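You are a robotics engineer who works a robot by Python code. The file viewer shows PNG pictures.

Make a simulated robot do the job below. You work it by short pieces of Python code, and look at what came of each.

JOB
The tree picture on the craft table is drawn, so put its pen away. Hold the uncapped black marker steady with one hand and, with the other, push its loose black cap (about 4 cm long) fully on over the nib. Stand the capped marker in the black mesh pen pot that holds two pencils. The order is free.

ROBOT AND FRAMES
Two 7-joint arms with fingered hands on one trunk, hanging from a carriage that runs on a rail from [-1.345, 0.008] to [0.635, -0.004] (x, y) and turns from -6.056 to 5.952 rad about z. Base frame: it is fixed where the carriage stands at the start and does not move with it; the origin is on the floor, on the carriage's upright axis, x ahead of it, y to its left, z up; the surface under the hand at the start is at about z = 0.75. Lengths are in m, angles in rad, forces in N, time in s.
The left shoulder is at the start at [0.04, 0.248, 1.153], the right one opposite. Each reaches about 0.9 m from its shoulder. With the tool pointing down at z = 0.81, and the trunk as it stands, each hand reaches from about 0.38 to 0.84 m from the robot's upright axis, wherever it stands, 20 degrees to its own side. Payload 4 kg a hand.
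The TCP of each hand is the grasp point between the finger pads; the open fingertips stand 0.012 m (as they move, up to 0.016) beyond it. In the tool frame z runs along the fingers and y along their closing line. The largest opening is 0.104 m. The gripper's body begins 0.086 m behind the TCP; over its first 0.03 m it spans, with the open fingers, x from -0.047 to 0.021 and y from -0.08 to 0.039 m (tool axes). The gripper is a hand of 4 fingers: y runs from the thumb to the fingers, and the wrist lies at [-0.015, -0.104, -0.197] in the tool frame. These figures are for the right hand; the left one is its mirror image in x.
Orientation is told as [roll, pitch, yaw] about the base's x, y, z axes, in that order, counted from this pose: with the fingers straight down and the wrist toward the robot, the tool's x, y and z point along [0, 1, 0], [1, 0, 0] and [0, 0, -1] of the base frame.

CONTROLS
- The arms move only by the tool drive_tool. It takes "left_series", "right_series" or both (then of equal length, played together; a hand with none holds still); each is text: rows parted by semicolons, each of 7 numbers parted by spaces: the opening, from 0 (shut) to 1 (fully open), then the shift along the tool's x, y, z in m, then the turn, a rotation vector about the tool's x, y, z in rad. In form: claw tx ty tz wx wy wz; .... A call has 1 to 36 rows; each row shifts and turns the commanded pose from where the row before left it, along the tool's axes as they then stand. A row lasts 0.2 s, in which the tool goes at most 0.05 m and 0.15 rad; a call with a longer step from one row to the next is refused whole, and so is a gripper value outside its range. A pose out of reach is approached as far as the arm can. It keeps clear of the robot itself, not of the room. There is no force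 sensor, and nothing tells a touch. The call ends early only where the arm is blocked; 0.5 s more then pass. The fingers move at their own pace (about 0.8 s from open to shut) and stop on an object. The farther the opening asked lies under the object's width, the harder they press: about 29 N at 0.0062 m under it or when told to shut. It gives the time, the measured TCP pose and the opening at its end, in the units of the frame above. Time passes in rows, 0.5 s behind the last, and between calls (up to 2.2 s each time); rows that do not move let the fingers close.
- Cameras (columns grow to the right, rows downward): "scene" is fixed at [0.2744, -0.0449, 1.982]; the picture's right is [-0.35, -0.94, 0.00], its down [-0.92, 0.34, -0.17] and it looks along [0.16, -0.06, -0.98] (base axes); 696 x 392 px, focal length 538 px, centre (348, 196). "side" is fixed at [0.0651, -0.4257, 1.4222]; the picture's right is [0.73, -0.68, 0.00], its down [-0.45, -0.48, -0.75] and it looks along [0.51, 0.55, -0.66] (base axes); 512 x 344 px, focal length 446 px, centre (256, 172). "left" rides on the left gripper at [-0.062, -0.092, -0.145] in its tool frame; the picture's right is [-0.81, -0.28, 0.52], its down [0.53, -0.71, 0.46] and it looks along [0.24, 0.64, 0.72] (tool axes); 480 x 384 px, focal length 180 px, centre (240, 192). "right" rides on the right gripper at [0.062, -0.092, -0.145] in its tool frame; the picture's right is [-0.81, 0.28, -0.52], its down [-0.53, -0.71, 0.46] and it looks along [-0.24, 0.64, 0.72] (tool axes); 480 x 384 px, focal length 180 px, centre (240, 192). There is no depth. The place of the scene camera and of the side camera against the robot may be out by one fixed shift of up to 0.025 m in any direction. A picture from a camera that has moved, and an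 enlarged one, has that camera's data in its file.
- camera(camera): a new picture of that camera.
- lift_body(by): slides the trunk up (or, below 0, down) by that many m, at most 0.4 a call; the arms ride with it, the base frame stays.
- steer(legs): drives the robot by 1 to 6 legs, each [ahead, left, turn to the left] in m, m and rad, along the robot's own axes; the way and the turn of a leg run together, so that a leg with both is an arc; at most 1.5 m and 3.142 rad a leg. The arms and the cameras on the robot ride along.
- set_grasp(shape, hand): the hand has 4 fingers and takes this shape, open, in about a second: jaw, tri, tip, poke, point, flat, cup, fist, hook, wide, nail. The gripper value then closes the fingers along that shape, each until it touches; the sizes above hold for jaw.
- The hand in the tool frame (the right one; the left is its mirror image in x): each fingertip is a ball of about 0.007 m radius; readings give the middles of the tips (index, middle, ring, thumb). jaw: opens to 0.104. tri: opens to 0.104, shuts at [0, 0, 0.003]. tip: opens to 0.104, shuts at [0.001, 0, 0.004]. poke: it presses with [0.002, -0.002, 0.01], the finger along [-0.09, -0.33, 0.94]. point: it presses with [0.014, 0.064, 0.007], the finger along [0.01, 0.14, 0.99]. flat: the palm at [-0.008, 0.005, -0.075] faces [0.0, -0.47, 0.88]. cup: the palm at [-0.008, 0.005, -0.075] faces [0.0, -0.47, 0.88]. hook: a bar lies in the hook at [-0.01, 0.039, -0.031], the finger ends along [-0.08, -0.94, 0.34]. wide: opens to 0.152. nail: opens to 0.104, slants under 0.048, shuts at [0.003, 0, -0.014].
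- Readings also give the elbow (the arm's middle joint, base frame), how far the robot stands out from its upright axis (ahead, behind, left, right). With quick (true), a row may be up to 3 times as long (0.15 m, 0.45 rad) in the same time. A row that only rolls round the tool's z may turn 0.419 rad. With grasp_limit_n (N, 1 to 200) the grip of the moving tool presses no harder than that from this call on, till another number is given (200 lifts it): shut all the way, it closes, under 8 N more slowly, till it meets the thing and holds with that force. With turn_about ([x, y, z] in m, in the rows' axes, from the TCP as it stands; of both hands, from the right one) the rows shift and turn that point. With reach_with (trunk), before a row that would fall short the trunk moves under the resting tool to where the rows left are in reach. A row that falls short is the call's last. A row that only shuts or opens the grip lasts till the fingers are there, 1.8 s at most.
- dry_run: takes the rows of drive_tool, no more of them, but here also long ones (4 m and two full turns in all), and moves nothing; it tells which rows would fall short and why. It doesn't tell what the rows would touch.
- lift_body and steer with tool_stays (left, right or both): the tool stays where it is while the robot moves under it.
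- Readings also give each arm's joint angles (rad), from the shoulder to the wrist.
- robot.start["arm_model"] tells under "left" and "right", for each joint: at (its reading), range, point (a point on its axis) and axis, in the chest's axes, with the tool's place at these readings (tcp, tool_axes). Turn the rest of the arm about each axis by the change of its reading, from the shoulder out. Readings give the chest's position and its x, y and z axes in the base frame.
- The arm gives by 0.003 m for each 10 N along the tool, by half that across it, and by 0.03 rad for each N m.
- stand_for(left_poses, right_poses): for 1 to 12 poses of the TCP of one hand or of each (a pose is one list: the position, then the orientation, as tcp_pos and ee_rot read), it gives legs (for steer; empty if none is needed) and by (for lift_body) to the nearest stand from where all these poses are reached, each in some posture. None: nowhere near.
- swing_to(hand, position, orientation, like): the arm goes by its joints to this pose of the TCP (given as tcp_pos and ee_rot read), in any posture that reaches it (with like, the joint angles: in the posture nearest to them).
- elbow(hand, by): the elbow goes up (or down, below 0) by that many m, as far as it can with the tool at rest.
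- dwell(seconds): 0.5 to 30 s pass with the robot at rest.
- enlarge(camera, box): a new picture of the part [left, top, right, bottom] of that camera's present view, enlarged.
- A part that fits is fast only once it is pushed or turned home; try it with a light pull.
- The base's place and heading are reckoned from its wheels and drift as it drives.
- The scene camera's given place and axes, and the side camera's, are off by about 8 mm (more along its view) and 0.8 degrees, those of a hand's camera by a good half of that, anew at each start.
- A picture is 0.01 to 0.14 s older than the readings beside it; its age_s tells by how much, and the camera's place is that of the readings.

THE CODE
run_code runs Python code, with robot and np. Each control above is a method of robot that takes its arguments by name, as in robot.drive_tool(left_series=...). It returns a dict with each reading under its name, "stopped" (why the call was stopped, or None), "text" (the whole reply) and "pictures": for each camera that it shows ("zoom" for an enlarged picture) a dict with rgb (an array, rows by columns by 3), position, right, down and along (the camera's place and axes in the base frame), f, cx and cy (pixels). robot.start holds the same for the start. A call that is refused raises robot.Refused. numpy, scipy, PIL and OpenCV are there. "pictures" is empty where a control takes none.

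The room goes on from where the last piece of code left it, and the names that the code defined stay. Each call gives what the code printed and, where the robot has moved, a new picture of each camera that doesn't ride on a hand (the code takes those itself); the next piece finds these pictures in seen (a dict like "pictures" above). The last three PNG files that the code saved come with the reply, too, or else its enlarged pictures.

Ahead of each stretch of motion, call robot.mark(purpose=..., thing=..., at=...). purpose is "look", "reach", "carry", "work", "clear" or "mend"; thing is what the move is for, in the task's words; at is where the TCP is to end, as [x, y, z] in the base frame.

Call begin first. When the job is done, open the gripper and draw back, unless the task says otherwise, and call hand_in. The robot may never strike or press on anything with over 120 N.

Request:
begin()

```text
The code runs in /workdir/runs/start0.
clock: 0.0
left_tcp_pos: [0.5298, 0.2035, 0.9719]
left_ee_rot: [-0.002, 0.0, 0.0]
left_opening: 0.1035
left_shape: jaw
left_fingertips: [[-0.0059, 0.0583, 0.0025], [0.0104, 0.0585, 0.004], [0.0282, 0.0596, -0.0002], [-0.0004, -0.0591, 0.0026]]
left_joint angles: [0.569, 0.386, -0.291, 2.114, 0.365, -1.899, 0.463]
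left_elbow: [0.2295, 0.362, 0.913]
right_tcp_pos: [0.5083, -0.3331, 1.0106]
right_ee_rot: [-0.001, 0.0, 0.001]
right_opening: 0.1036
right_shape: jaw
right_fingertips: [[0.0064, 0.0583, 0.0037], [-0.0118, 0.0594, 0.0041], [-0.0274, 0.0595, 0.0], [-0.0001, -0.0591, 0.0021]]
right_joint angles: [0.522, 0.822, -0.089, 2.129, 0.815, -1.772, 0.466]
right_elbow: [0.177, -0.482, 0.976]
trunk travel left (down, up): [-0.275, 0.488]
robot x, y, heading: [0.0013, -0.0047, 0.006]
stands out: [0.606, 0.094, 0.433, 0.566]
chest position: [-0.0004, -0.0001, 1.153]
chest axes: [[1.0, 0.0, 0.0], [0.0, 1.0, 0.0], [0.0, 0.0, 1.0]]
at 0 s; pictures: scene, side
```

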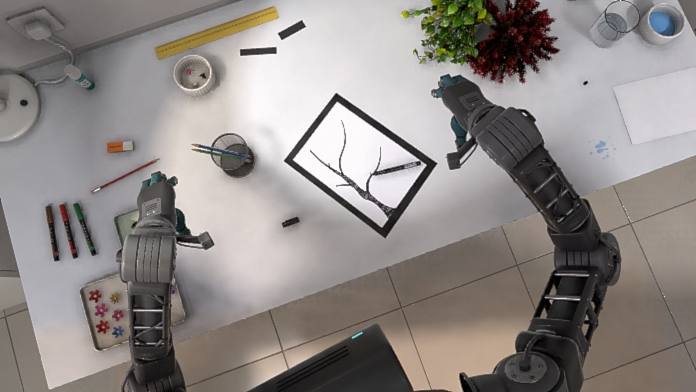

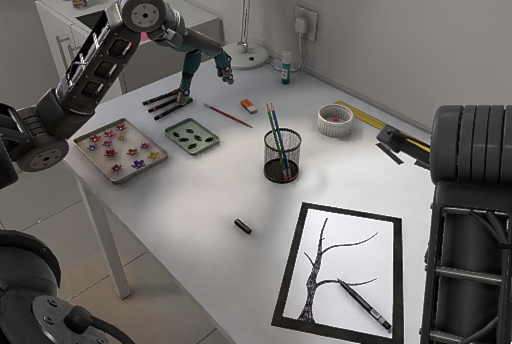

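```python
import json
print({k:(v if k not in('pictures',) else list(v)) for k,v in robot.start.items() if k!='text'})
from PIL import Image
def sv(p,n): Image.fromarray(p['rgb']).save(n)
z1=robot.enlarge(camera='scene',box=[360,130,440,200])['pictures']['zoom'];sv(z1,'a.png')
z2=robot.enlarge(camera='scene',box=[260,195,325,250])['pictures']['zoom'];sv(z2,'b.png')
z3=robot.enlarge(camera='side',box=[315,260,415,344])['pictures']['zoom'];sv(z3,'c.png')
for z in (z1,z2,z3): print({k:(v if k!='rgb' else v.shape) for k,v in z.items()})
```

```text
{'stopped': None, 'clock': 0.0, 'left_tcp_pos': [0.5298, 0.2035, 0.9719], 'left_ee_rot': [-0.002, 0.0, 0.0], 'left_opening': 0.1035, 'left_shape': 'jaw', 'left_fingertips': [[-0.0059, 0.0583, 0.0025], [0.0104, 0.0585, 0.004], [0.0282, 0.0596, -0.0002], [-0.0004, -0.0591, 0.0026]], 'left_joint angles': [0.569, 0.386, -0.291, 2.114, 0.365, -1.899, 0.463], 'left_elbow': [0.2295, 0.362, 0.913], 'right_tcp_pos': [0.5083, -0.3331, 1.0106], 'right_ee_rot': [-0.001, 0.0, 0.001], 'right_opening': 0.1036, 'right_shape': 'jaw', 'right_fingertips': [[0.0064, 0.0583, 0.0037], [-0.0118, 0.0594, 0.0041], [-0.0274, 0.0595, 0.0], [-0.0001, -0.0591, 0.0021]], 'right_joint angles': [0.522, 0.822, -0.089, 2.129, 0.815, -1.772, 0.466], 'right_elbow': [0.177, -0.482, 0.976], 'trunk travel left (down, up)': [-0.275, 0.488], 'robot x, y, heading': [0.0013, -0.0047, 0.006], 'stands out': [0.606, 0.094, 0.433, 0.566], 'chest position': [-0.0004, -0.0001, 1.153], 'chest axes': [[1.0, 0.0, 0.0], [0.0, 1.0, 0.0], [0.0, 0.0, 1.0]], 'pictures': ['scene', 'right', 'left', 'side'], 'arm_model': {'left': {'at': [0.56915, 0.38554, -0.29217, 2.11359, 0.3646, -1.89839, 0.46304], 'range': [[-1.15192, 2.96706], [-0.40143, 2.56563], [-2.56563, 2.56563], [0.03491, 2.51327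], [-2.86234, 2.86234], [-2.00713, 2.00713], [-3.00197, 3.00197]], 'point': [[0.04, 0.1765, 0.0], [0.04, 0.2483, 0.0], [0.0886, 0.2849, -0.076], [0.2286, 0.3621, -0.2402], [0.3098, 0.3202, -0.1677], [0.4252, 0.2191, 0.0156], [0.4583, 0.2191, -0.0283]], 'axis': [[0.0, -1.0, 0.0], [0.8424, 0.0, 0.5389], [-0.4993, -0.3761, 0.7805], [-0.0485, -0.8873, -0.4587], [-0.4828, 0.4228, -0.7669], [-0.3571, -0.8947, -0.2684], [-0.6017, 0.0005, 0.7987]], 'slides': [False, False, False, False, False, False, False], 'tcp': [0.5297, 0.204, -0.1817], 'tool_axes': [[0.0005, 1.0, -0.0003], [1.0, -0.0005, -0.0001], [-0.0001, -0.0003, -1.0]]}, 'right': {'at': [0.5222, 0.82257, -0.08901, 2.13, 0.81542, -1.77151, 0.46513], 'range': [[-1.15192, 2.96706], [-0.40143, 2.56563], [-2.56563, 2.56563], [0.03491, 2.51327], [-2.86234, 2.86234], [-2.00713, 2.00713], [-3.00197, 3.00197]], 'point': [[0.04, -0.1765, 0.0], [0.04, -0.2483, 0.0], [0.073, -0.3196, -0.0574], [0.1776, -0.4842, -0.1778], [0.2663, -0.4528, -0.1088], [0.4047, -0.3476, 0.0552], [0.4379, -0.3476, 0.0113]], 'axis': [[0.0, -1.0, 0.0], [-0.8667, 0.0, -0.4988], [0.3393, -0.7329, -0.5897], [-0.2871, -0.6776, 0.677], [0.5793, 0.4401, 0.6861], [0.3586, -0.8935, 0.2703], [0.6018, -0.0001, -0.7986]], 'slides': [False, False, False, False, False, False, False], 'tcp': [0.5092, -0.3327, -0.142], 'tool_axes': [[-0.0004, 1.0, -0.0004], [1.0, 0.0004, 0.0], [0.0, -0.0004, -1.0]]}}}
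{'position': array([ 0.2744, -0.0449,  1.982 ]), 'right': array([-0.3458, -0.9383,  0.    ]), 'down': array([-0.9242,  0.3406, -0.1725]), 'along': array([ 0.1619, -0.0597, -0.985 ]), 'f': 3015.6, 'cx': 56.8, 'cy': 369.6, 'age_s': 0.038, 'rgb': (392, 696, 3)}
{'position': array([ 0.2744, -0.0449,  1.982 ]), 'right': array([-0.3458, -0.9383,  0.    ]), 'down': array([-0.9242,  0.3406, -0.1725]), 'along': array([ 0.1619, -0.0597, -0.985 ]), 'f': 3838.1, 'cx': 743.6, 'cy': 7.1, 'age_s': 0.038, 'rgb': (392, 696, 3)}
{'position': array([ 0.0651, -0.4257,  1.4222]), 'right': array([ 0.7291, -0.6844,  0.    ]), 'down': array([-0.4513, -0.4807, -0.7518]), 'along': array([ 0.5146,  0.5482, -0.6594]), 'f': 1827.9, 'cx': -190.4, 'cy': -360.4, 'age_s': 0.034, 'rgb': (344, 512, 3)}
at 0 s; pictures: a.png, b.png, c.png
```

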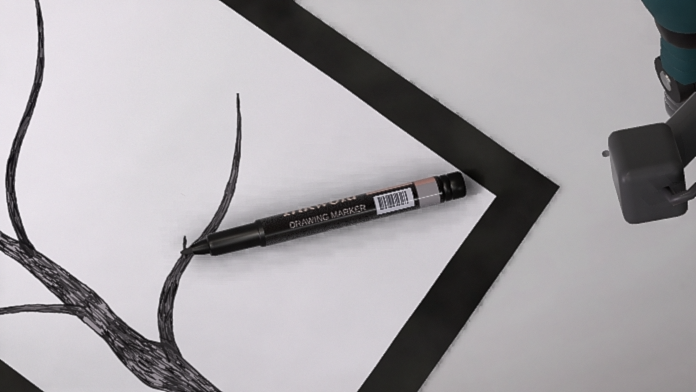

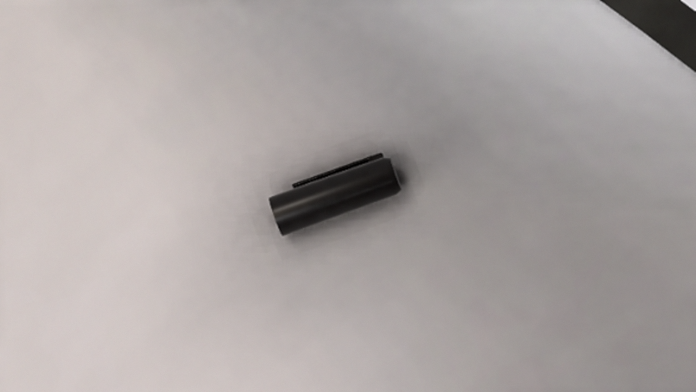

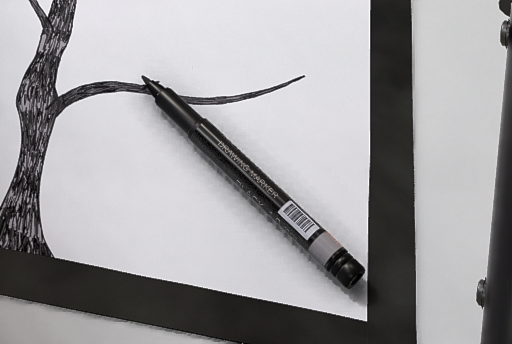

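```python
z4=robot.enlarge(camera='side',box=[212,205,276,248])['pictures']['zoom'];sv(z4,'a.png')
z5=robot.enlarge(camera='side',box=[225,90,345,195])['pictures']['zoom'];sv(z5,'b.png')
z6=robot.enlarge(camera='scene',box=[180,120,280,190])['pictures']['zoom'];sv(z6,'c.png')
for z in (z4,z5,z6): print({k:(v if k!='rgb' else v.shape) for k,v in z.items()})
```

```text
{'position': array([ 0.0651, -0.4257,  1.4222]), 'right': array([ 0.7291, -0.6844,  0.    ]), 'down': array([-0.4513, -0.4807, -0.7518]), 'along': array([ 0.5146,  0.5482, -0.6594]), 'f': 3570.8, 'cx': 352.0, 'cy': -264.0, 'age_s': 0.034, 'rgb': (344, 512, 3)}
{'position': array([ 0.0651, -0.4257,  1.4222]), 'right': array([ 0.7291, -0.6844,  0.    ]), 'down': array([-0.4513, -0.4807, -0.7518]), 'along': array([ 0.5146,  0.5482, -0.6594]), 'f': 1462.3, 'cx': 161.0, 'cy': 268.6, 'age_s': 0.034, 'rgb': (344, 512, 3)}
{'position': array([ 0.2744, -0.0449,  1.982 ]), 'right': array([-0.3458, -0.9383,  0.    ]), 'down': array([-0.9242,  0.3406, -0.1725]), 'along': array([ 0.1619, -0.0597, -0.985 ]), 'f': 3015.6, 'cx': 1008.8, 'cy': 425.6, 'age_s': 0.038, 'rgb': (392, 696, 3)}
at 0 s; pictures: a.png, b.png, c.png
```

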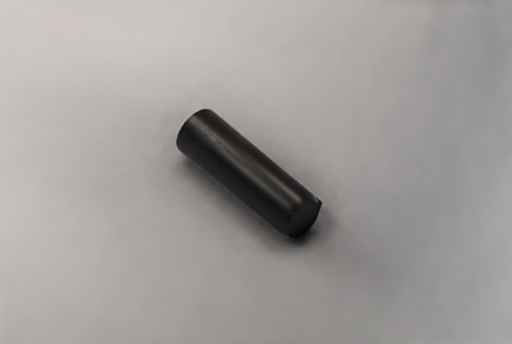

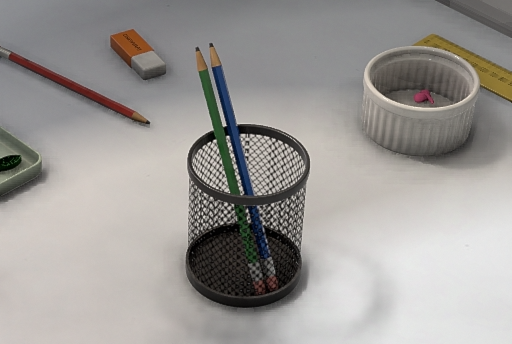

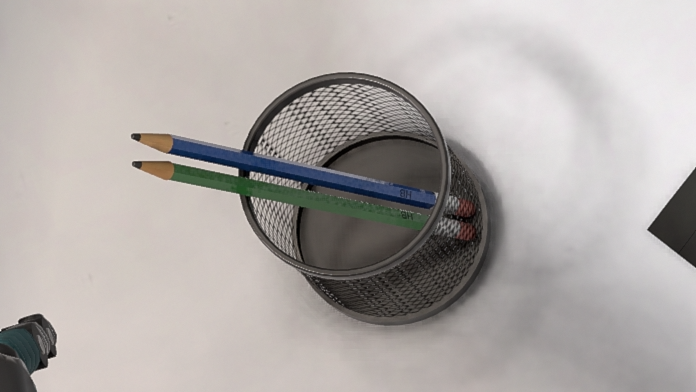

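```python
L0=robot.camera(camera='left')['pictures']['left'];R0=robot.camera(camera='right')['pictures']['right']
def svs(p,n,s=2): Image.fromarray(p['rgb']).resize((p['rgb'].shape[1]*s,p['rgb'].shape[0]*s),Image.LANCZOS).save(n)
svs(L0,'a.png');svs(R0,'b.png')
for z in (L0,R0): print({k:(v if k!='rgb' else v.shape) for k,v in z.items()})
```

```text
{'position': array([0.4379, 0.142 , 1.1155]), 'right': array([-0.2764, -0.8096, -0.5178]), 'down': array([-0.7128,  0.5341, -0.4546]), 'along': array([ 0.6446,  0.2435, -0.7247]), 'f': 180.1, 'cx': 240.0, 'cy': 192.0, 'age_s': 0.042, 'rgb': (384, 480, 3)}
{'position': array([ 0.4165, -0.2708,  1.155 ]), 'right': array([ 0.2751, -0.8103,  0.5176]), 'down': array([-0.7136, -0.5328, -0.4549]), 'along': array([ 0.6443, -0.2442, -0.7247]), 'f': 180.1, 'cx': 240.0, 'cy': 192.0, 'age_s': 0.034, 'rgb': (384, 480, 3)}
at 0 s; pictures: a.png, b.png
```

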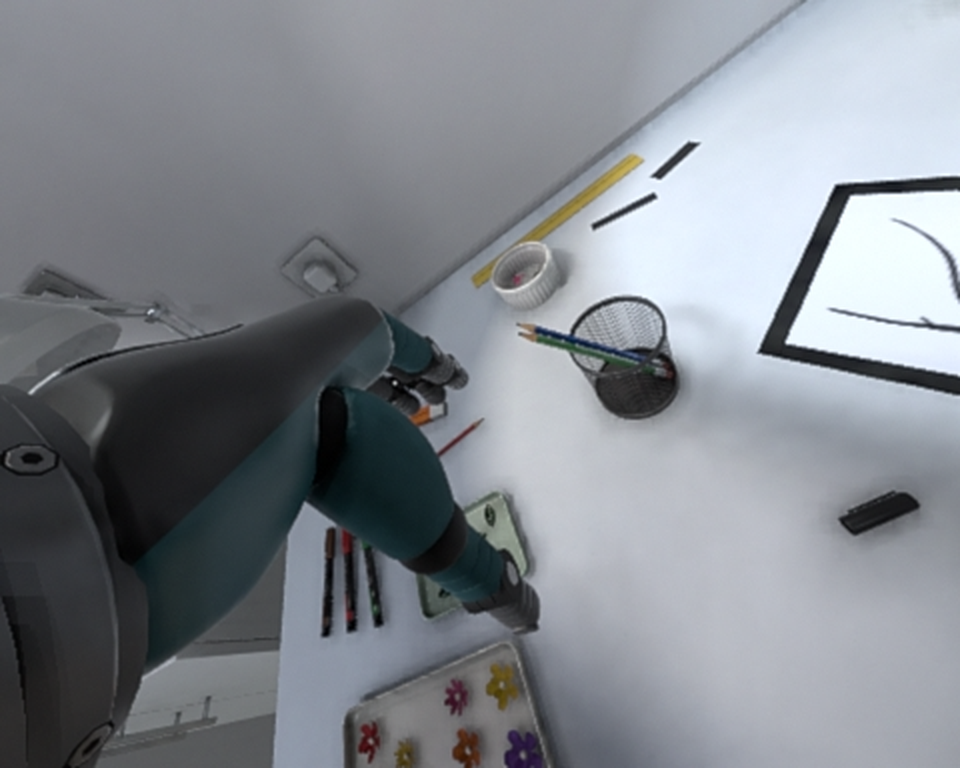

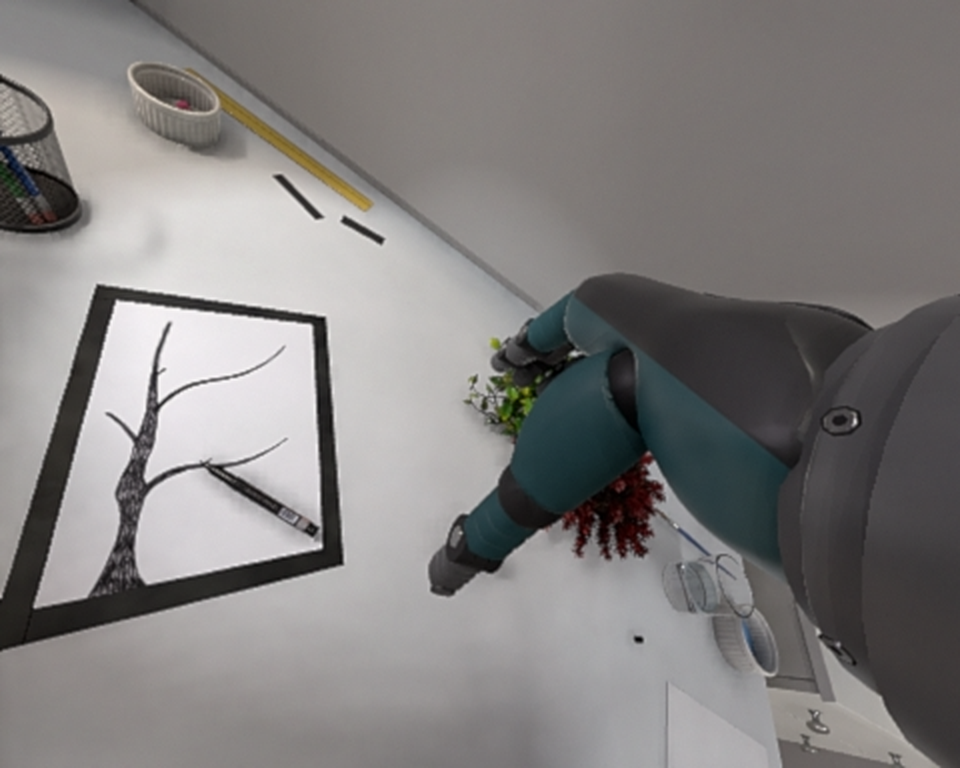

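```python
from scipy.spatial.transform import Rotation as Rot
from scipy.optimize import least_squares
import cv2
np.set_printoptions(precision=4,suppress=True,linewidth=160)
def ray(p,u,v):
    d=np.array(p['along'])+np.array(p['right'])*(u-p['cx'])/p['f']+np.array(p['down'])*(v-p['cy'])/p['f']
    return np.array(p['position'],float),d/np.linalg.norm(d)
def onz(p,u,v,z):
    o,d=ray(p,u,v);return o+d*(z-o[2])/d[2]
def proj(p,X):
    d=np.array(X)-p['position'];a=d@p['along']
    return np.array([p['cx']+p['f']*(d@p['right'])/a,p['cy']+p['f']*(d@p['down'])/a])
def tri(rays):
    A=np.zeros((3,3));b=np.zeros(3)
    for o,d in rays:
        M=np.eye(3)-np.outer(d,d);A+=M;b+=M@o
    X=np.linalg.solve(A,b)
    return X,np.array([np.linalg.norm(np.cross(X-o,d)) for o,d in rays])
print('nib',tri([ray(z1,181,252),ray(z3,142,76),ray(R0,207/2,464/2)]))
print('tail',tri([ray(z1,465,184),ray(z3,354,277),ray(R0,318/2,533/2)]))
print('nib z',onz(z1,181,252,.757),onz(z3,142,76,.757),onz(R0,207/2,464/2,.757))
print('tail z',onz(z1,465,184,.757),onz(z3,354,277,.757),onz(R0,318/2,533/2,.757))
print('cap open',onz(z2,277,216,.7565),onz(z4,193,129,.7565),onz(L0,846/2,526/2,.7565))
print('cap closed',onz(z2,396,175,.7565),onz(z4,305,220,.7565),onz(L0,914/2,500/2,.7565))
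print('pot rim',tri([ray(z6,344,175),ray(z5,249,163),ray(L0,619/2,335/2)]))
print('pot base',tri([ray(z6,392,228),ray(z5,244,266)]))
print('pencil tips',tri([ray(z6,131,136),ray(z5,211,43),ray(L0,516/2,325/2)]),tri([ray(z6,132,164),ray(z5,196,47),ray(L0,518/2,335/2)]))
print('pencil ends',tri([ray(z6,474,209),ray(z5,273,289)]),tri([ray(z6,474,233),ray(z5,260,293)]))
S0=robot.camera(camera='scene')['pictures']['scene'];D0=robot.camera(camera='side')['pictures']['side']
print('corner A',tri([ray(S0,285,160),ray(D0,303,202),ray(L0,758/2,352/2),ray(R0,97/2,285/2)]))
print('corner B',tri([ray(S0,336,93),ray(D0,402,218),ray(L0,834/2,185/2),ray(R0,326/2,317/2)]))
print('corner A hands',tri([ray(L0,758/2,352/2),ray(R0,97/2,285/2)]),tri([ray(L0,834/2,185/2),ray(R0,326/2,317/2)]))
za=robot.enlarge(camera='side',box=[150,20,250,110])['pictures']['zoom'];sv(za,'a.png')
zb=robot.enlarge(camera='left',box=[170,140,300,330])['pictures']['zoom'];svs(zb,'b.png')
zc=robot.enlarge(camera='right',box=[190,140,320,310])['pictures']['zoom'];svs(zc,'c.png')
```

```text
nib (array([ 0.5056, -0.1828,  0.7455]), array([0.0033, 0.0083, 0.0053]))
tail (array([ 0.491 , -0.3032,  0.7502]), array([0.0042, 0.0091, 0.0058]))
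nib z [ 0.5044 -0.1847  0.757 ] [ 0.4929 -0.1807  0.757 ] [ 0.5071 -0.1886  0.757 ]
tail z [ 0.4906 -0.306   0.757 ] [ 0.4797 -0.2981  0.757 ] [ 0.4948 -0.3056  0.757 ]
cap open [0.4637 0.045  0.7565] [0.453  0.0459 0.7565] [0.4587 0.0495 0.7565]
cap closed [0.463  0.0047 0.7565] [0.4532 0.0046 0.7565] [0.4576 0.0075 0.7565]
pot rim (array([0.6424, 0.0971, 0.8365]), array([0.004 , 0.0049, 0.0011]))
pot base (array([0.6433, 0.0978, 0.7439]), array([0.0048, 0.0048]))
pencil tips (array([0.6696, 0.1634, 0.8888]), array([0.0045, 0.0048, 0.0045])) (array([0.6588, 0.1664, 0.8886]), array([0.0047, 0.0049, 0.0039]))
pencil ends (array([0.637 , 0.0628, 0.7491]), array([0.0056, 0.0056])) (array([0.6272, 0.066 , 0.7494]), array([0.0055, 0.0055]))
corner A (array([ 0.6061, -0.0046,  0.7479]), array([0.0064, 0.0069, 0.0012, 0.0047]))
corner B (array([ 0.7232, -0.1758,  0.7466]), array([0.004 , 0.0083, 0.0021, 0.0047]))
corner A hands (array([ 0.6068, -0.0028,  0.7506]), array([0.0022, 0.0022])) (array([ 0.7266, -0.1758,  0.7478]), array([0.0013, 0.0013]))
at 0 s; pictures: a.png, b.png, c.png
```

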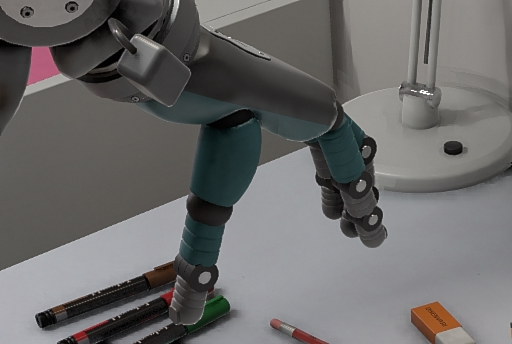

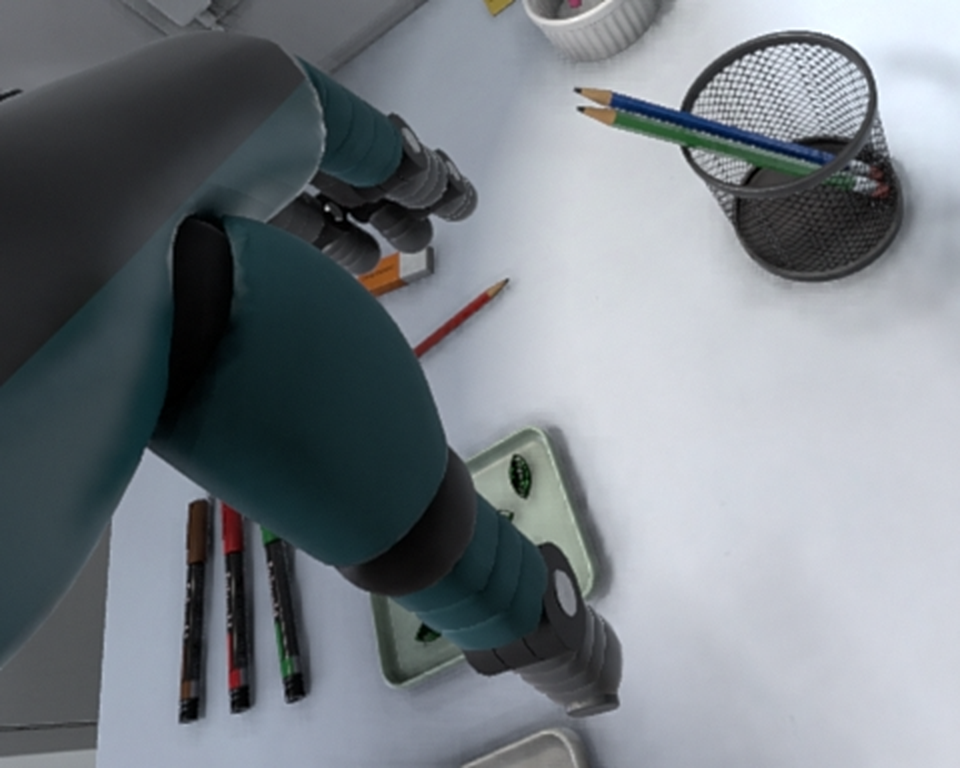

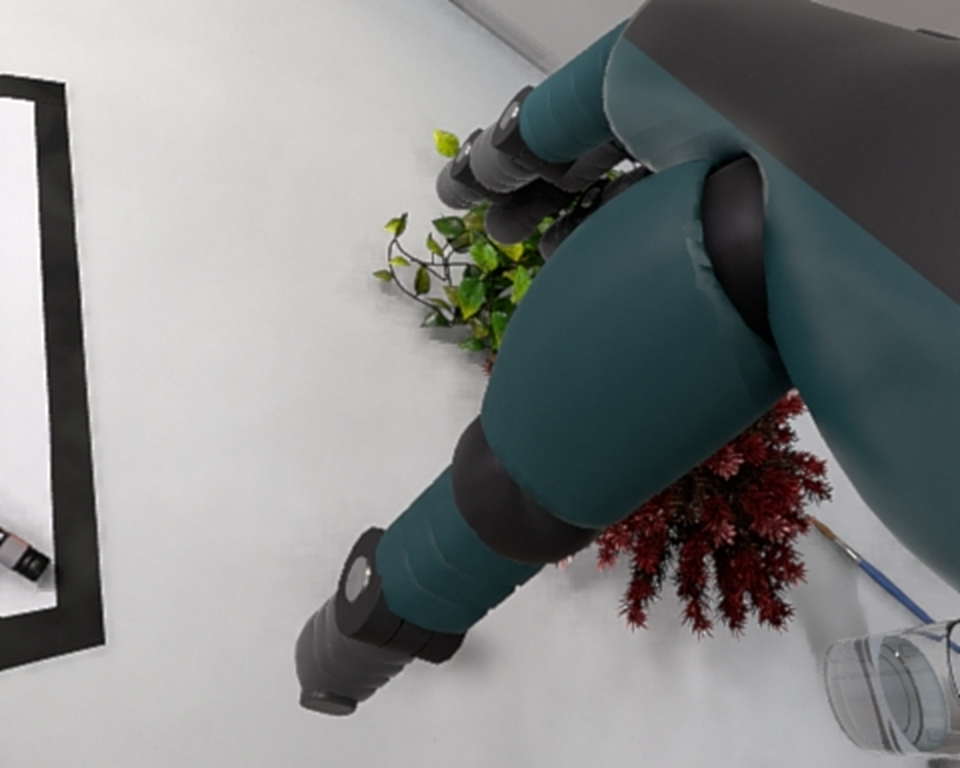

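```python
R_DOWN=np.array([[0,1,0],[1,0,0],[0,0,-1.]]).T
def Rof(rpy): return Rot.from_euler('xyz',rpy).as_matrix()@R_DOWN
def rpyof(R): return Rot.from_matrix(R@R_DOWN.T).as_euler('xyz')
st=dict(robot.start)
def pose(h,s=None):
    s=s or st
    return np.array(s[h+'_tcp_pos'],float),Rof(s[h+'_ee_rot'])
def tips(h,s=None):
    s=s or st;p,R=pose(h,s);return p+np.array(s[h+'_fingertips'])@R.T
def overlay(p,pts,name,rad=0.007,s=2,extra=[]):
    im=cv2.resize(p['rgb'],None,fx=s,fy=s,interpolation=cv2.INTER_CUBIC).copy()
    for X in pts:
        # sphere outline
        o=np.array(p['position']);d=X-o;n=d/np.linalg.norm(d);a=np.cross(n,[.1,.2,.9]);a/=np.linalg.norm(a);b=np.cross(n,a)
        P=np.array([proj(p,X+rad*(np.cos(t)*a+np.sin(t)*b))*s for t in np.linspace(0,2*np.pi,40)])
        cv2.polylines(im,[P.round().astype(np.int32)],True,(255,255,0),1)
    for X in extra:
        u=proj(p,X)*s;cv2.drawMarker(im,(int(round(u[0])),int(round(u[1]))),(255,0,0),cv2.MARKER_CROSS,12,1)
    Image.fromarray(im).save(name)
overlay(za,tips('left'),'a.png');overlay(zb,tips('left'),'b.png');overlay(zc,tips('right'),'c.png')
def Rshake(h,a):
    z=np.array([np.cos(a),np.sin(a),0]);x=np.array([0,0,1.]) if h=='right' else np.array([0,0,-1.])
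    return np.array([x,np.cross(z,x),z]).T
def rows_between(p0,R0_,p1,R1,g,n=1):
    out=[];from scipy.spatial.transform import Slerp
    sl=Slerp([0,1],Rot.from_matrix([R0_,R1]));p,R=p0,R0_
    for i in range(1,n+1):
        pn=p0+(p1-p0)*i/n;Rn=sl(i/n).as_matrix()
        out.append([g,*(R.T@(pn-p)),*Rot.from_matrix(R.T@Rn).as_rotvec()]);p,R=pn,Rn
    return out
def ser(rows): return '; '.join(' '.join('%.5f'%v for v in r) for r in rows)
for a in (50,65,80):
    pr,Rr=pose('right');pl,Rl=pose('left')
    gr=np.array([.496,-.26,.762]);gl=np.array([.46,.027,.762])
    Rgr=Rof([0,0,.12]);Rgl=Rof([0,0,0])
    mr=np.array([.47,-.06,.92]);ml=mr+[0,0,.12]
    Rmr=Rshake('right',np.radians(a));Rml=Rshake('left',-np.radians(a))
    rr=rows_between(pr,Rr,gr,Rgr,.3,4)+rows_between(gr,Rgr,gr+[0,0,.08],Rgr,.3,2)+rows_between(gr+[0,0,.08],Rgr,mr,Rmr,.3,12)
    ll=rows_between(pl,Rl,gl,Rgl,.3,4)+rows_between(gl,Rgl,gl+[0,0,.08],Rgl,.3,2)+rows_between(gl+[0,0,.08],Rgl,ml,Rml,.3,12)
    r=robot.dry_run(left_series=ser(ll),right_series=ser(rr));print(a,r['text'])
```

```text
50 every row is in reach
left fingertips at the last pose, as now bent (base frame): [[0.516, -0.024, 1.045], [0.518, -0.025, 1.028], [0.516, -0.021, 1.011], [0.426, -0.099, 1.039]]
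right fingertips at the last pose, as now bent (base frame): [[0.517, -0.094, 0.927], [0.519, -0.094, 0.91], [0.516, -0.097, 0.893], [0.427, -0.02, 0.921]]
65 every row is in reach
left fingertips at the last pose, as now bent (base frame): [[0.524, -0.038, 1.045], [0.525, -0.038, 1.028], [0.524, -0.034, 1.011], [0.417, -0.086, 1.039]]
right fingertips at the last pose, as now bent (base frame): [[0.525, -0.081, 0.927], [0.526, -0.081, 0.91], [0.524, -0.085, 0.893], [0.418, -0.033, 0.921]]
80 every row is in reach
left fingertips at the last pose, as now bent (base frame): [[0.528, -0.052, 1.045], [0.529, -0.053, 1.028], [0.529, -0.049, 1.011], [0.412, -0.072, 1.039]]
right fingertips at the last pose, as now bent (base frame): [[0.529, -0.067, 0.927], [0.53, -0.066, 0.91], [0.529, -0.07, 0.893], [0.413, -0.047, 0.921]]
at 0 s; pictures: scene, side, a.png, b.png, c.png
```

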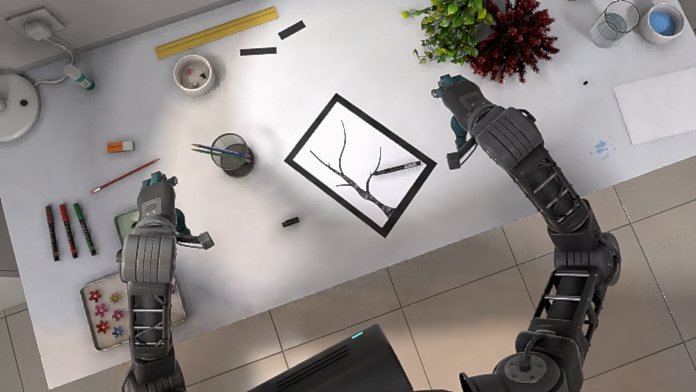

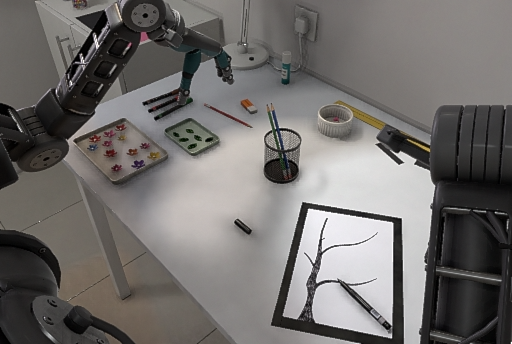

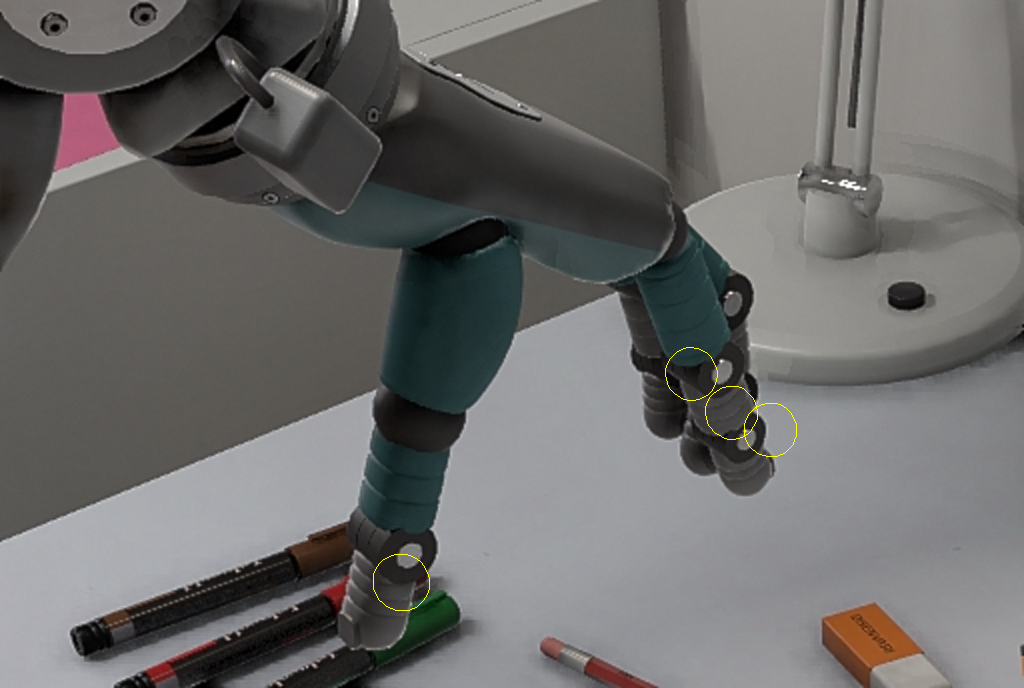

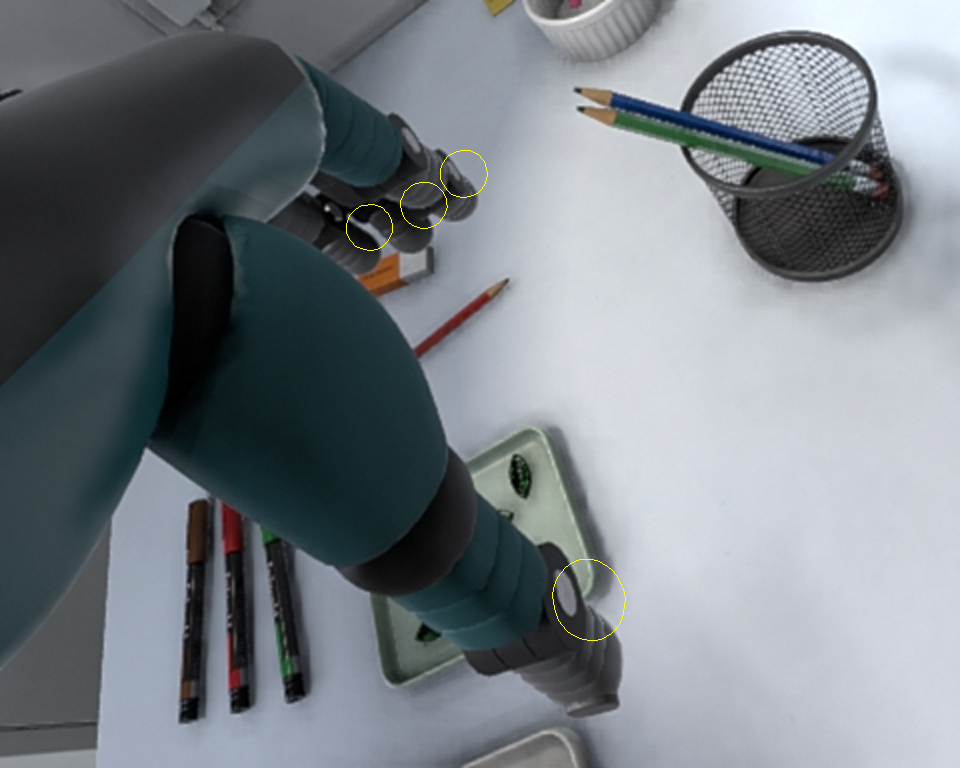

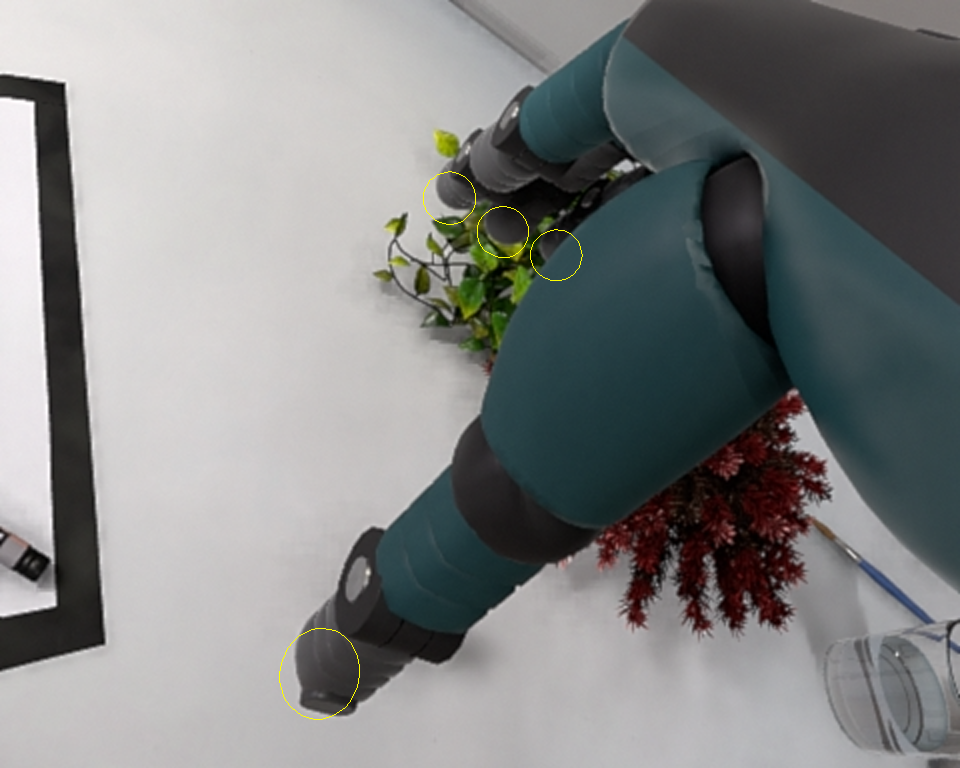

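```python
views=[]   # every picture kept with the readings
def snap(cam,box=None):
    r=robot.camera(camera=cam) if box is None else robot.enlarge(camera=cam,box=[int(round(b)) for b in box])
    p=dict(r['pictures'][cam if box is None else 'zoom']);p['cam']=cam;p['st']=dict(st)
    return p
for p,c in ((L0,'left'),(R0,'right'),(S0,'scene'),(D0,'side'),(z1,'scene'),(z2,'scene'),(z3,'side'),(z4,'side'),(z5,'side'),(z6,'scene'),(za,'side'),(zb,'left'),(zc,'right')):
    p['cam']=c;p['st']=dict(st)
# sharper copies of the start views, for calibration
tiles0={'left':[snap('left',b) for b in ([320,60,480,188],[320,170,480,298],[220,50,380,178],[140,230,300,358])],
        'right':[snap('right',b) for b in ([0,130,160,258],[20,205,180,333],[50,20,210,148],[280,270,420,382])]}
def upd(r):
    global st
    st={k:v for k,v in r.items() if k not in('pictures',)}
    return r
def show(keys=('tcp_pos','ee_rot','opening','fingertips','joint angles')):
    print('t',st.get('clock'),'stopped',st.get('stopped'))
    for h in('left','right'):
        for k in keys: print(' ',h,k,st.get(h+'_'+k))
robot.mark(purpose='reach',thing='black marker',at=[0.496,-0.26,0.762])
upd(robot.set_grasp(shape='tri',hand='right'))
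robot.mark(purpose='reach',thing='black cap',at=[0.46,0.025,0.762])
r=upd(robot.set_grasp(shape='tri',hand='left'));print(r['text'])
```

```text
clock: 1.8
left_tcp_pos: [0.5298, 0.2035, 0.9719]
left_ee_rot: [-0.002, 0.0, 0.0]
left_opening: 0.1019
left_shape: tri
left_fingertips: [[-0.0087, 0.0587, 0.0029], [0.0095, 0.0589, 0.0038], [0.0246, -0.0071, -0.051], [-0.0004, -0.0591, 0.0026]]
left_joint angles: [0.569, 0.386, -0.291, 2.114, 0.365, -1.899, 0.463]
left_elbow: [0.2295, 0.362, 0.913]
right_tcp_pos: [0.5083, -0.3331, 1.0106]
right_ee_rot: [-0.001, 0.0, 0.001]
right_opening: 0.1024
right_shape: tri
right_fingertips: [[0.0087, 0.0579, 0.0033], [-0.0088, 0.0586, 0.0053], [-0.0255, -0.0066, -0.0547], [0.0004, -0.0602, 0.0019]]
right_joint angles: [0.522, 0.822, -0.089, 2.129, 0.815, -1.772, 0.466]
right_elbow: [0.177, -0.482, 0.976]
trunk travel left (down, up): [-0.275, 0.488]
robot x, y, heading: [0.0013, -0.0047, 0.006]
stands out: [0.606, 0.094, 0.433, 0.566]
chest position: [-0.0004, -0.0001, 1.153]
chest axes: [[1.0, 0.0, 0.0], [0.0, 1.0, 0.0], [0.0, 0.0, 1.0]]
at 2 s; pictures: scene, side, 024_zoom.png, 025_zoom.png, 026_zoom.png
```

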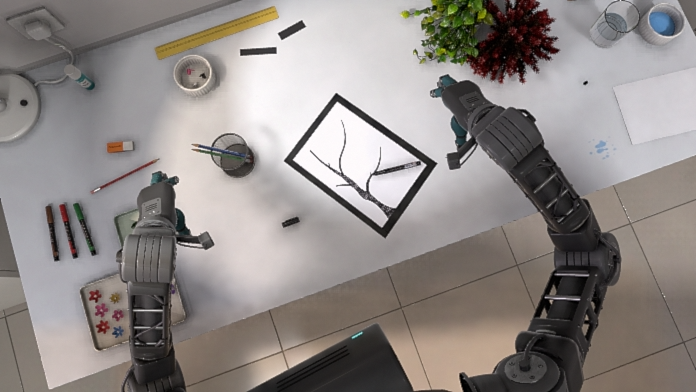

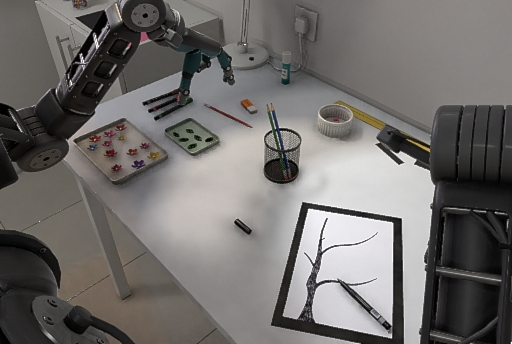

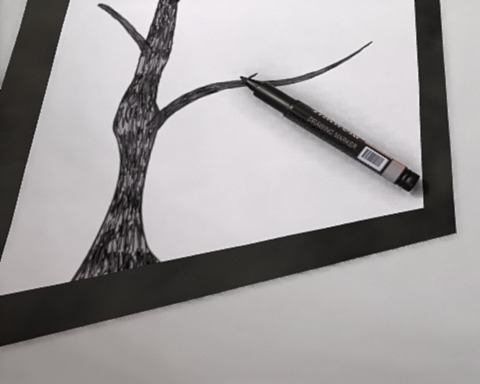

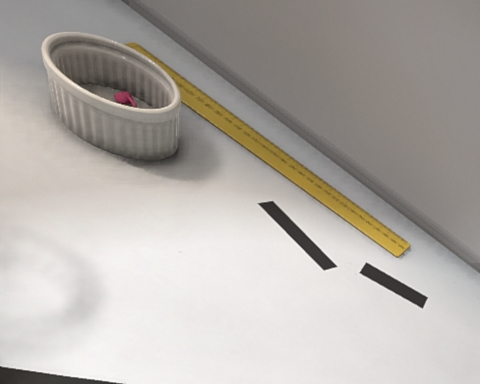

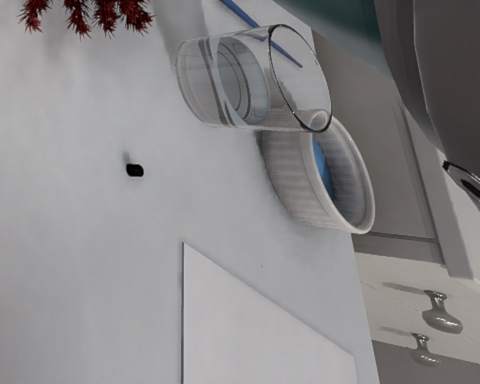

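```python
from scipy.spatial.transform import Slerp
def ease(n):
    t=np.arange(1,n+1)/n
    return 0.5*t+0.5*(0.5-0.5*np.cos(np.pi*t))
def line(p0,Ra,p1,Rb,n,g0,g1=None,e=True):
    g1=g0 if g1 is None else g1
    s=ease(n) if e else np.arange(1,n+1)/n
    sl=Slerp([0,1],Rot.from_matrix([Ra,Rb]))
    return [(np.array(p0)+(np.array(p1)-p0)*u,sl(min(u,1)).as_matrix(),g0+(g1-g0)*min(1,u*1.3)) for u in s]
def torows(p,R,way):
    out=[]
    for pn,Rn,g in way:
        out.append([g,*(R.T@(pn-p)),*Rot.from_matrix(R.T@Rn).as_rotvec()]);p,R=pn,Rn
    return out
cmd={h:pose(h) for h in('left','right')};grip={'left':1.,'right':1.}
def drive(left=None,right=None,dry=False,**kw):
    a={}
    for h,w in(('left',left),('right',right)):
        if w is not None: a[h+'_series']=ser(torows(*cmd[h],w))
    if dry: return robot.dry_run(**a)
    r=upd(robot.drive_tool(**a,**kw))
    for h,w in(('left',left),('right',right)):
        if w is not None:
            cmd[h]=(w[-1][0],w[-1][1]);grip[h]=w[-1][2]
            p,R=pose(h);print(h,'pos',p,'err',p-cmd[h][0],'roterr',Rot.from_matrix(R@cmd[h][1].T).as_rotvec(),'open',st[h+'_opening'])
    print('t',st['clock'],'stopped',r['stopped'])
    return r
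hr=np.array([0.497,-0.259,0.83]);hl=np.array([0.459,0.027,0.83])
robot.mark(purpose='reach',thing='black marker (right hand) and its cap (left hand)',at=[0.497,-0.259,0.83])
r=drive(left=line(*cmd['left'],hl,Rof([0,0,-0.02]),8,1,.33),right=line(*cmd['right'],hr,Rof([0,0,-0.115]),8,1,.33))
print(r['text'])
L1=snap('left');R1=snap('right');S1=snap('scene');D1=snap('side')
overlay(L1,tips('left'),'a.png');overlay(R1,tips('right'),'b.png')
```

```text
left pos [0.4568 0.0249 0.8292] err [-0.0022 -0.0021 -0.0008] roterr [ 0.002 -0.001  0.004] open 0.0323
right pos [ 0.4969 -0.2573  0.8311] err [-0.0001  0.0017  0.0011] roterr [-0.0032 -0.0016 -0.    ] open 0.0335
t 4.0 stopped None
clock: 4.0
left_tcp_pos: [0.4568, 0.0249, 0.8292]
left_ee_rot: [0.002, -0.001, -0.016]
left_opening: 0.0323
left_shape: tri
left_fingertips: [[-0.0082, 0.0228, 0.0039], [0.0094, 0.0224, 0.0025], [0.0248, -0.0075, -0.056], [-0.0004, -0.0209, 0.0015]]
left_joint angles: [0.342, 0.197, -0.771, 2.08, -0.068, -1.723, 0.764]
left_elbow: [0.171, 0.2937, 0.8588]
right_tcp_pos: [0.4969, -0.2573, 0.8311]
right_ee_rot: [-0.003, -0.002, -0.115]
right_opening: 0.0335
right_shape: tri
right_fingertips: [[0.0082, 0.0248, 0.004], [-0.0092, 0.0224, 0.003], [-0.0255, -0.0066, -0.0547], [0.0003, -0.0239, 0.0031]]
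right_joint angles: [0.194, 0.691, -0.342, 2.161, 0.347, -1.497, 0.705]
right_elbow: [0.1186, -0.4464, 0.9072]
left joints allow a turn about the tool's z of: [4.189, -0.698]
right joints allow a turn about the tool's z of: [1.222, -3.84]
trunk travel left (down, up): [-0.275, 0.488]
robot x, y, heading: [0.0013, -0.0047, 0.006]
stands out: [0.558, 0.094, 0.365, 0.528]
chest position: [-0.0002, -0.0001, 1.153]
chest axes: [[1.0, 0.0, 0.0002], [0.0, 1.0, 0.0], [-0.0002, 0.0, 1.0]]
at 4 s; pictures: scene, side, a.png, b.png
```

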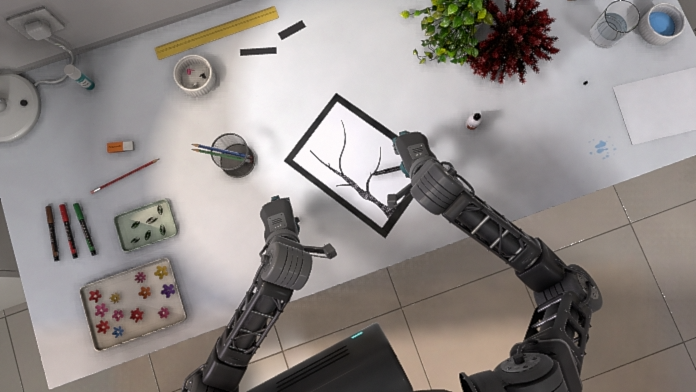

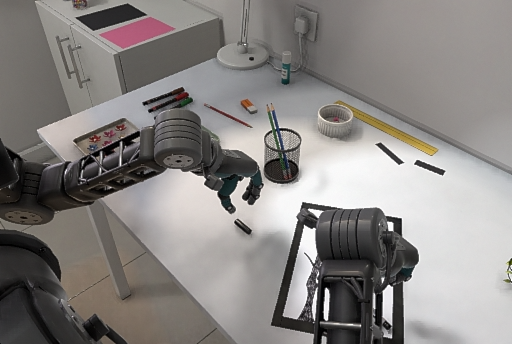

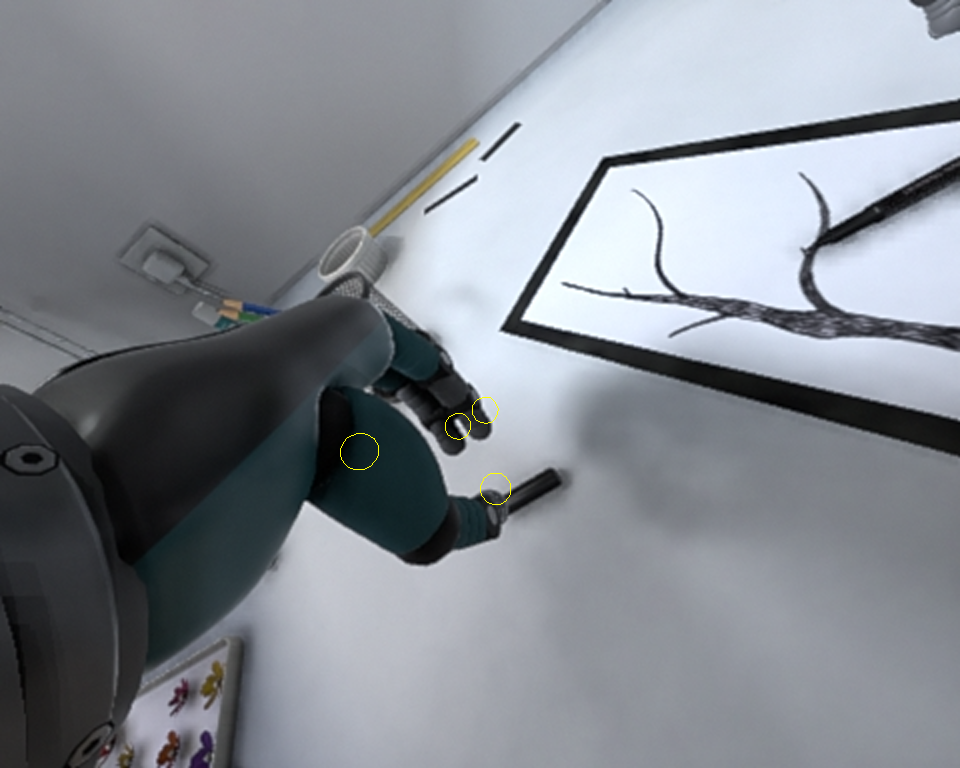

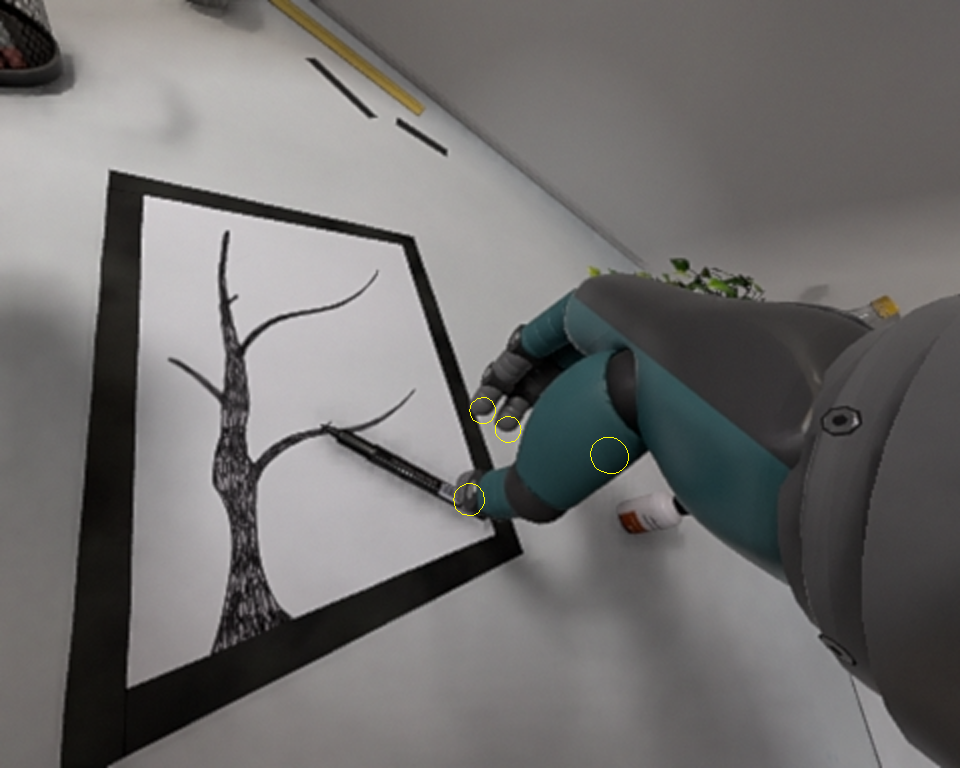

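```python
r=robot.camera(camera='left');print(r['text']);print(r['pictures']['left']['position'],L1['position'])
L1=snap('left');R1=snap('right');S1=snap('scene');D1=snap('side')
print(R1['position'])
Lf=snap('left',[205,185,305,275]);Rf=snap('right',[200,175,300,275]);Df=snap('side',[195,170,285,245])
overlay(Lf,tips('left')[[0,1,3]],'a.png');overlay(Rf,tips('right')[[0,1,3]],'b.png');overlay(Df,tips('left')[[0,1,3]],'c.png')
```

```text
taken
[ 0.364  -0.0352  0.9741] [ 0.364  -0.0352  0.9741]
[ 0.413  -0.182   0.9738]
at 4 s; pictures: a.png, b.png, c.png
```

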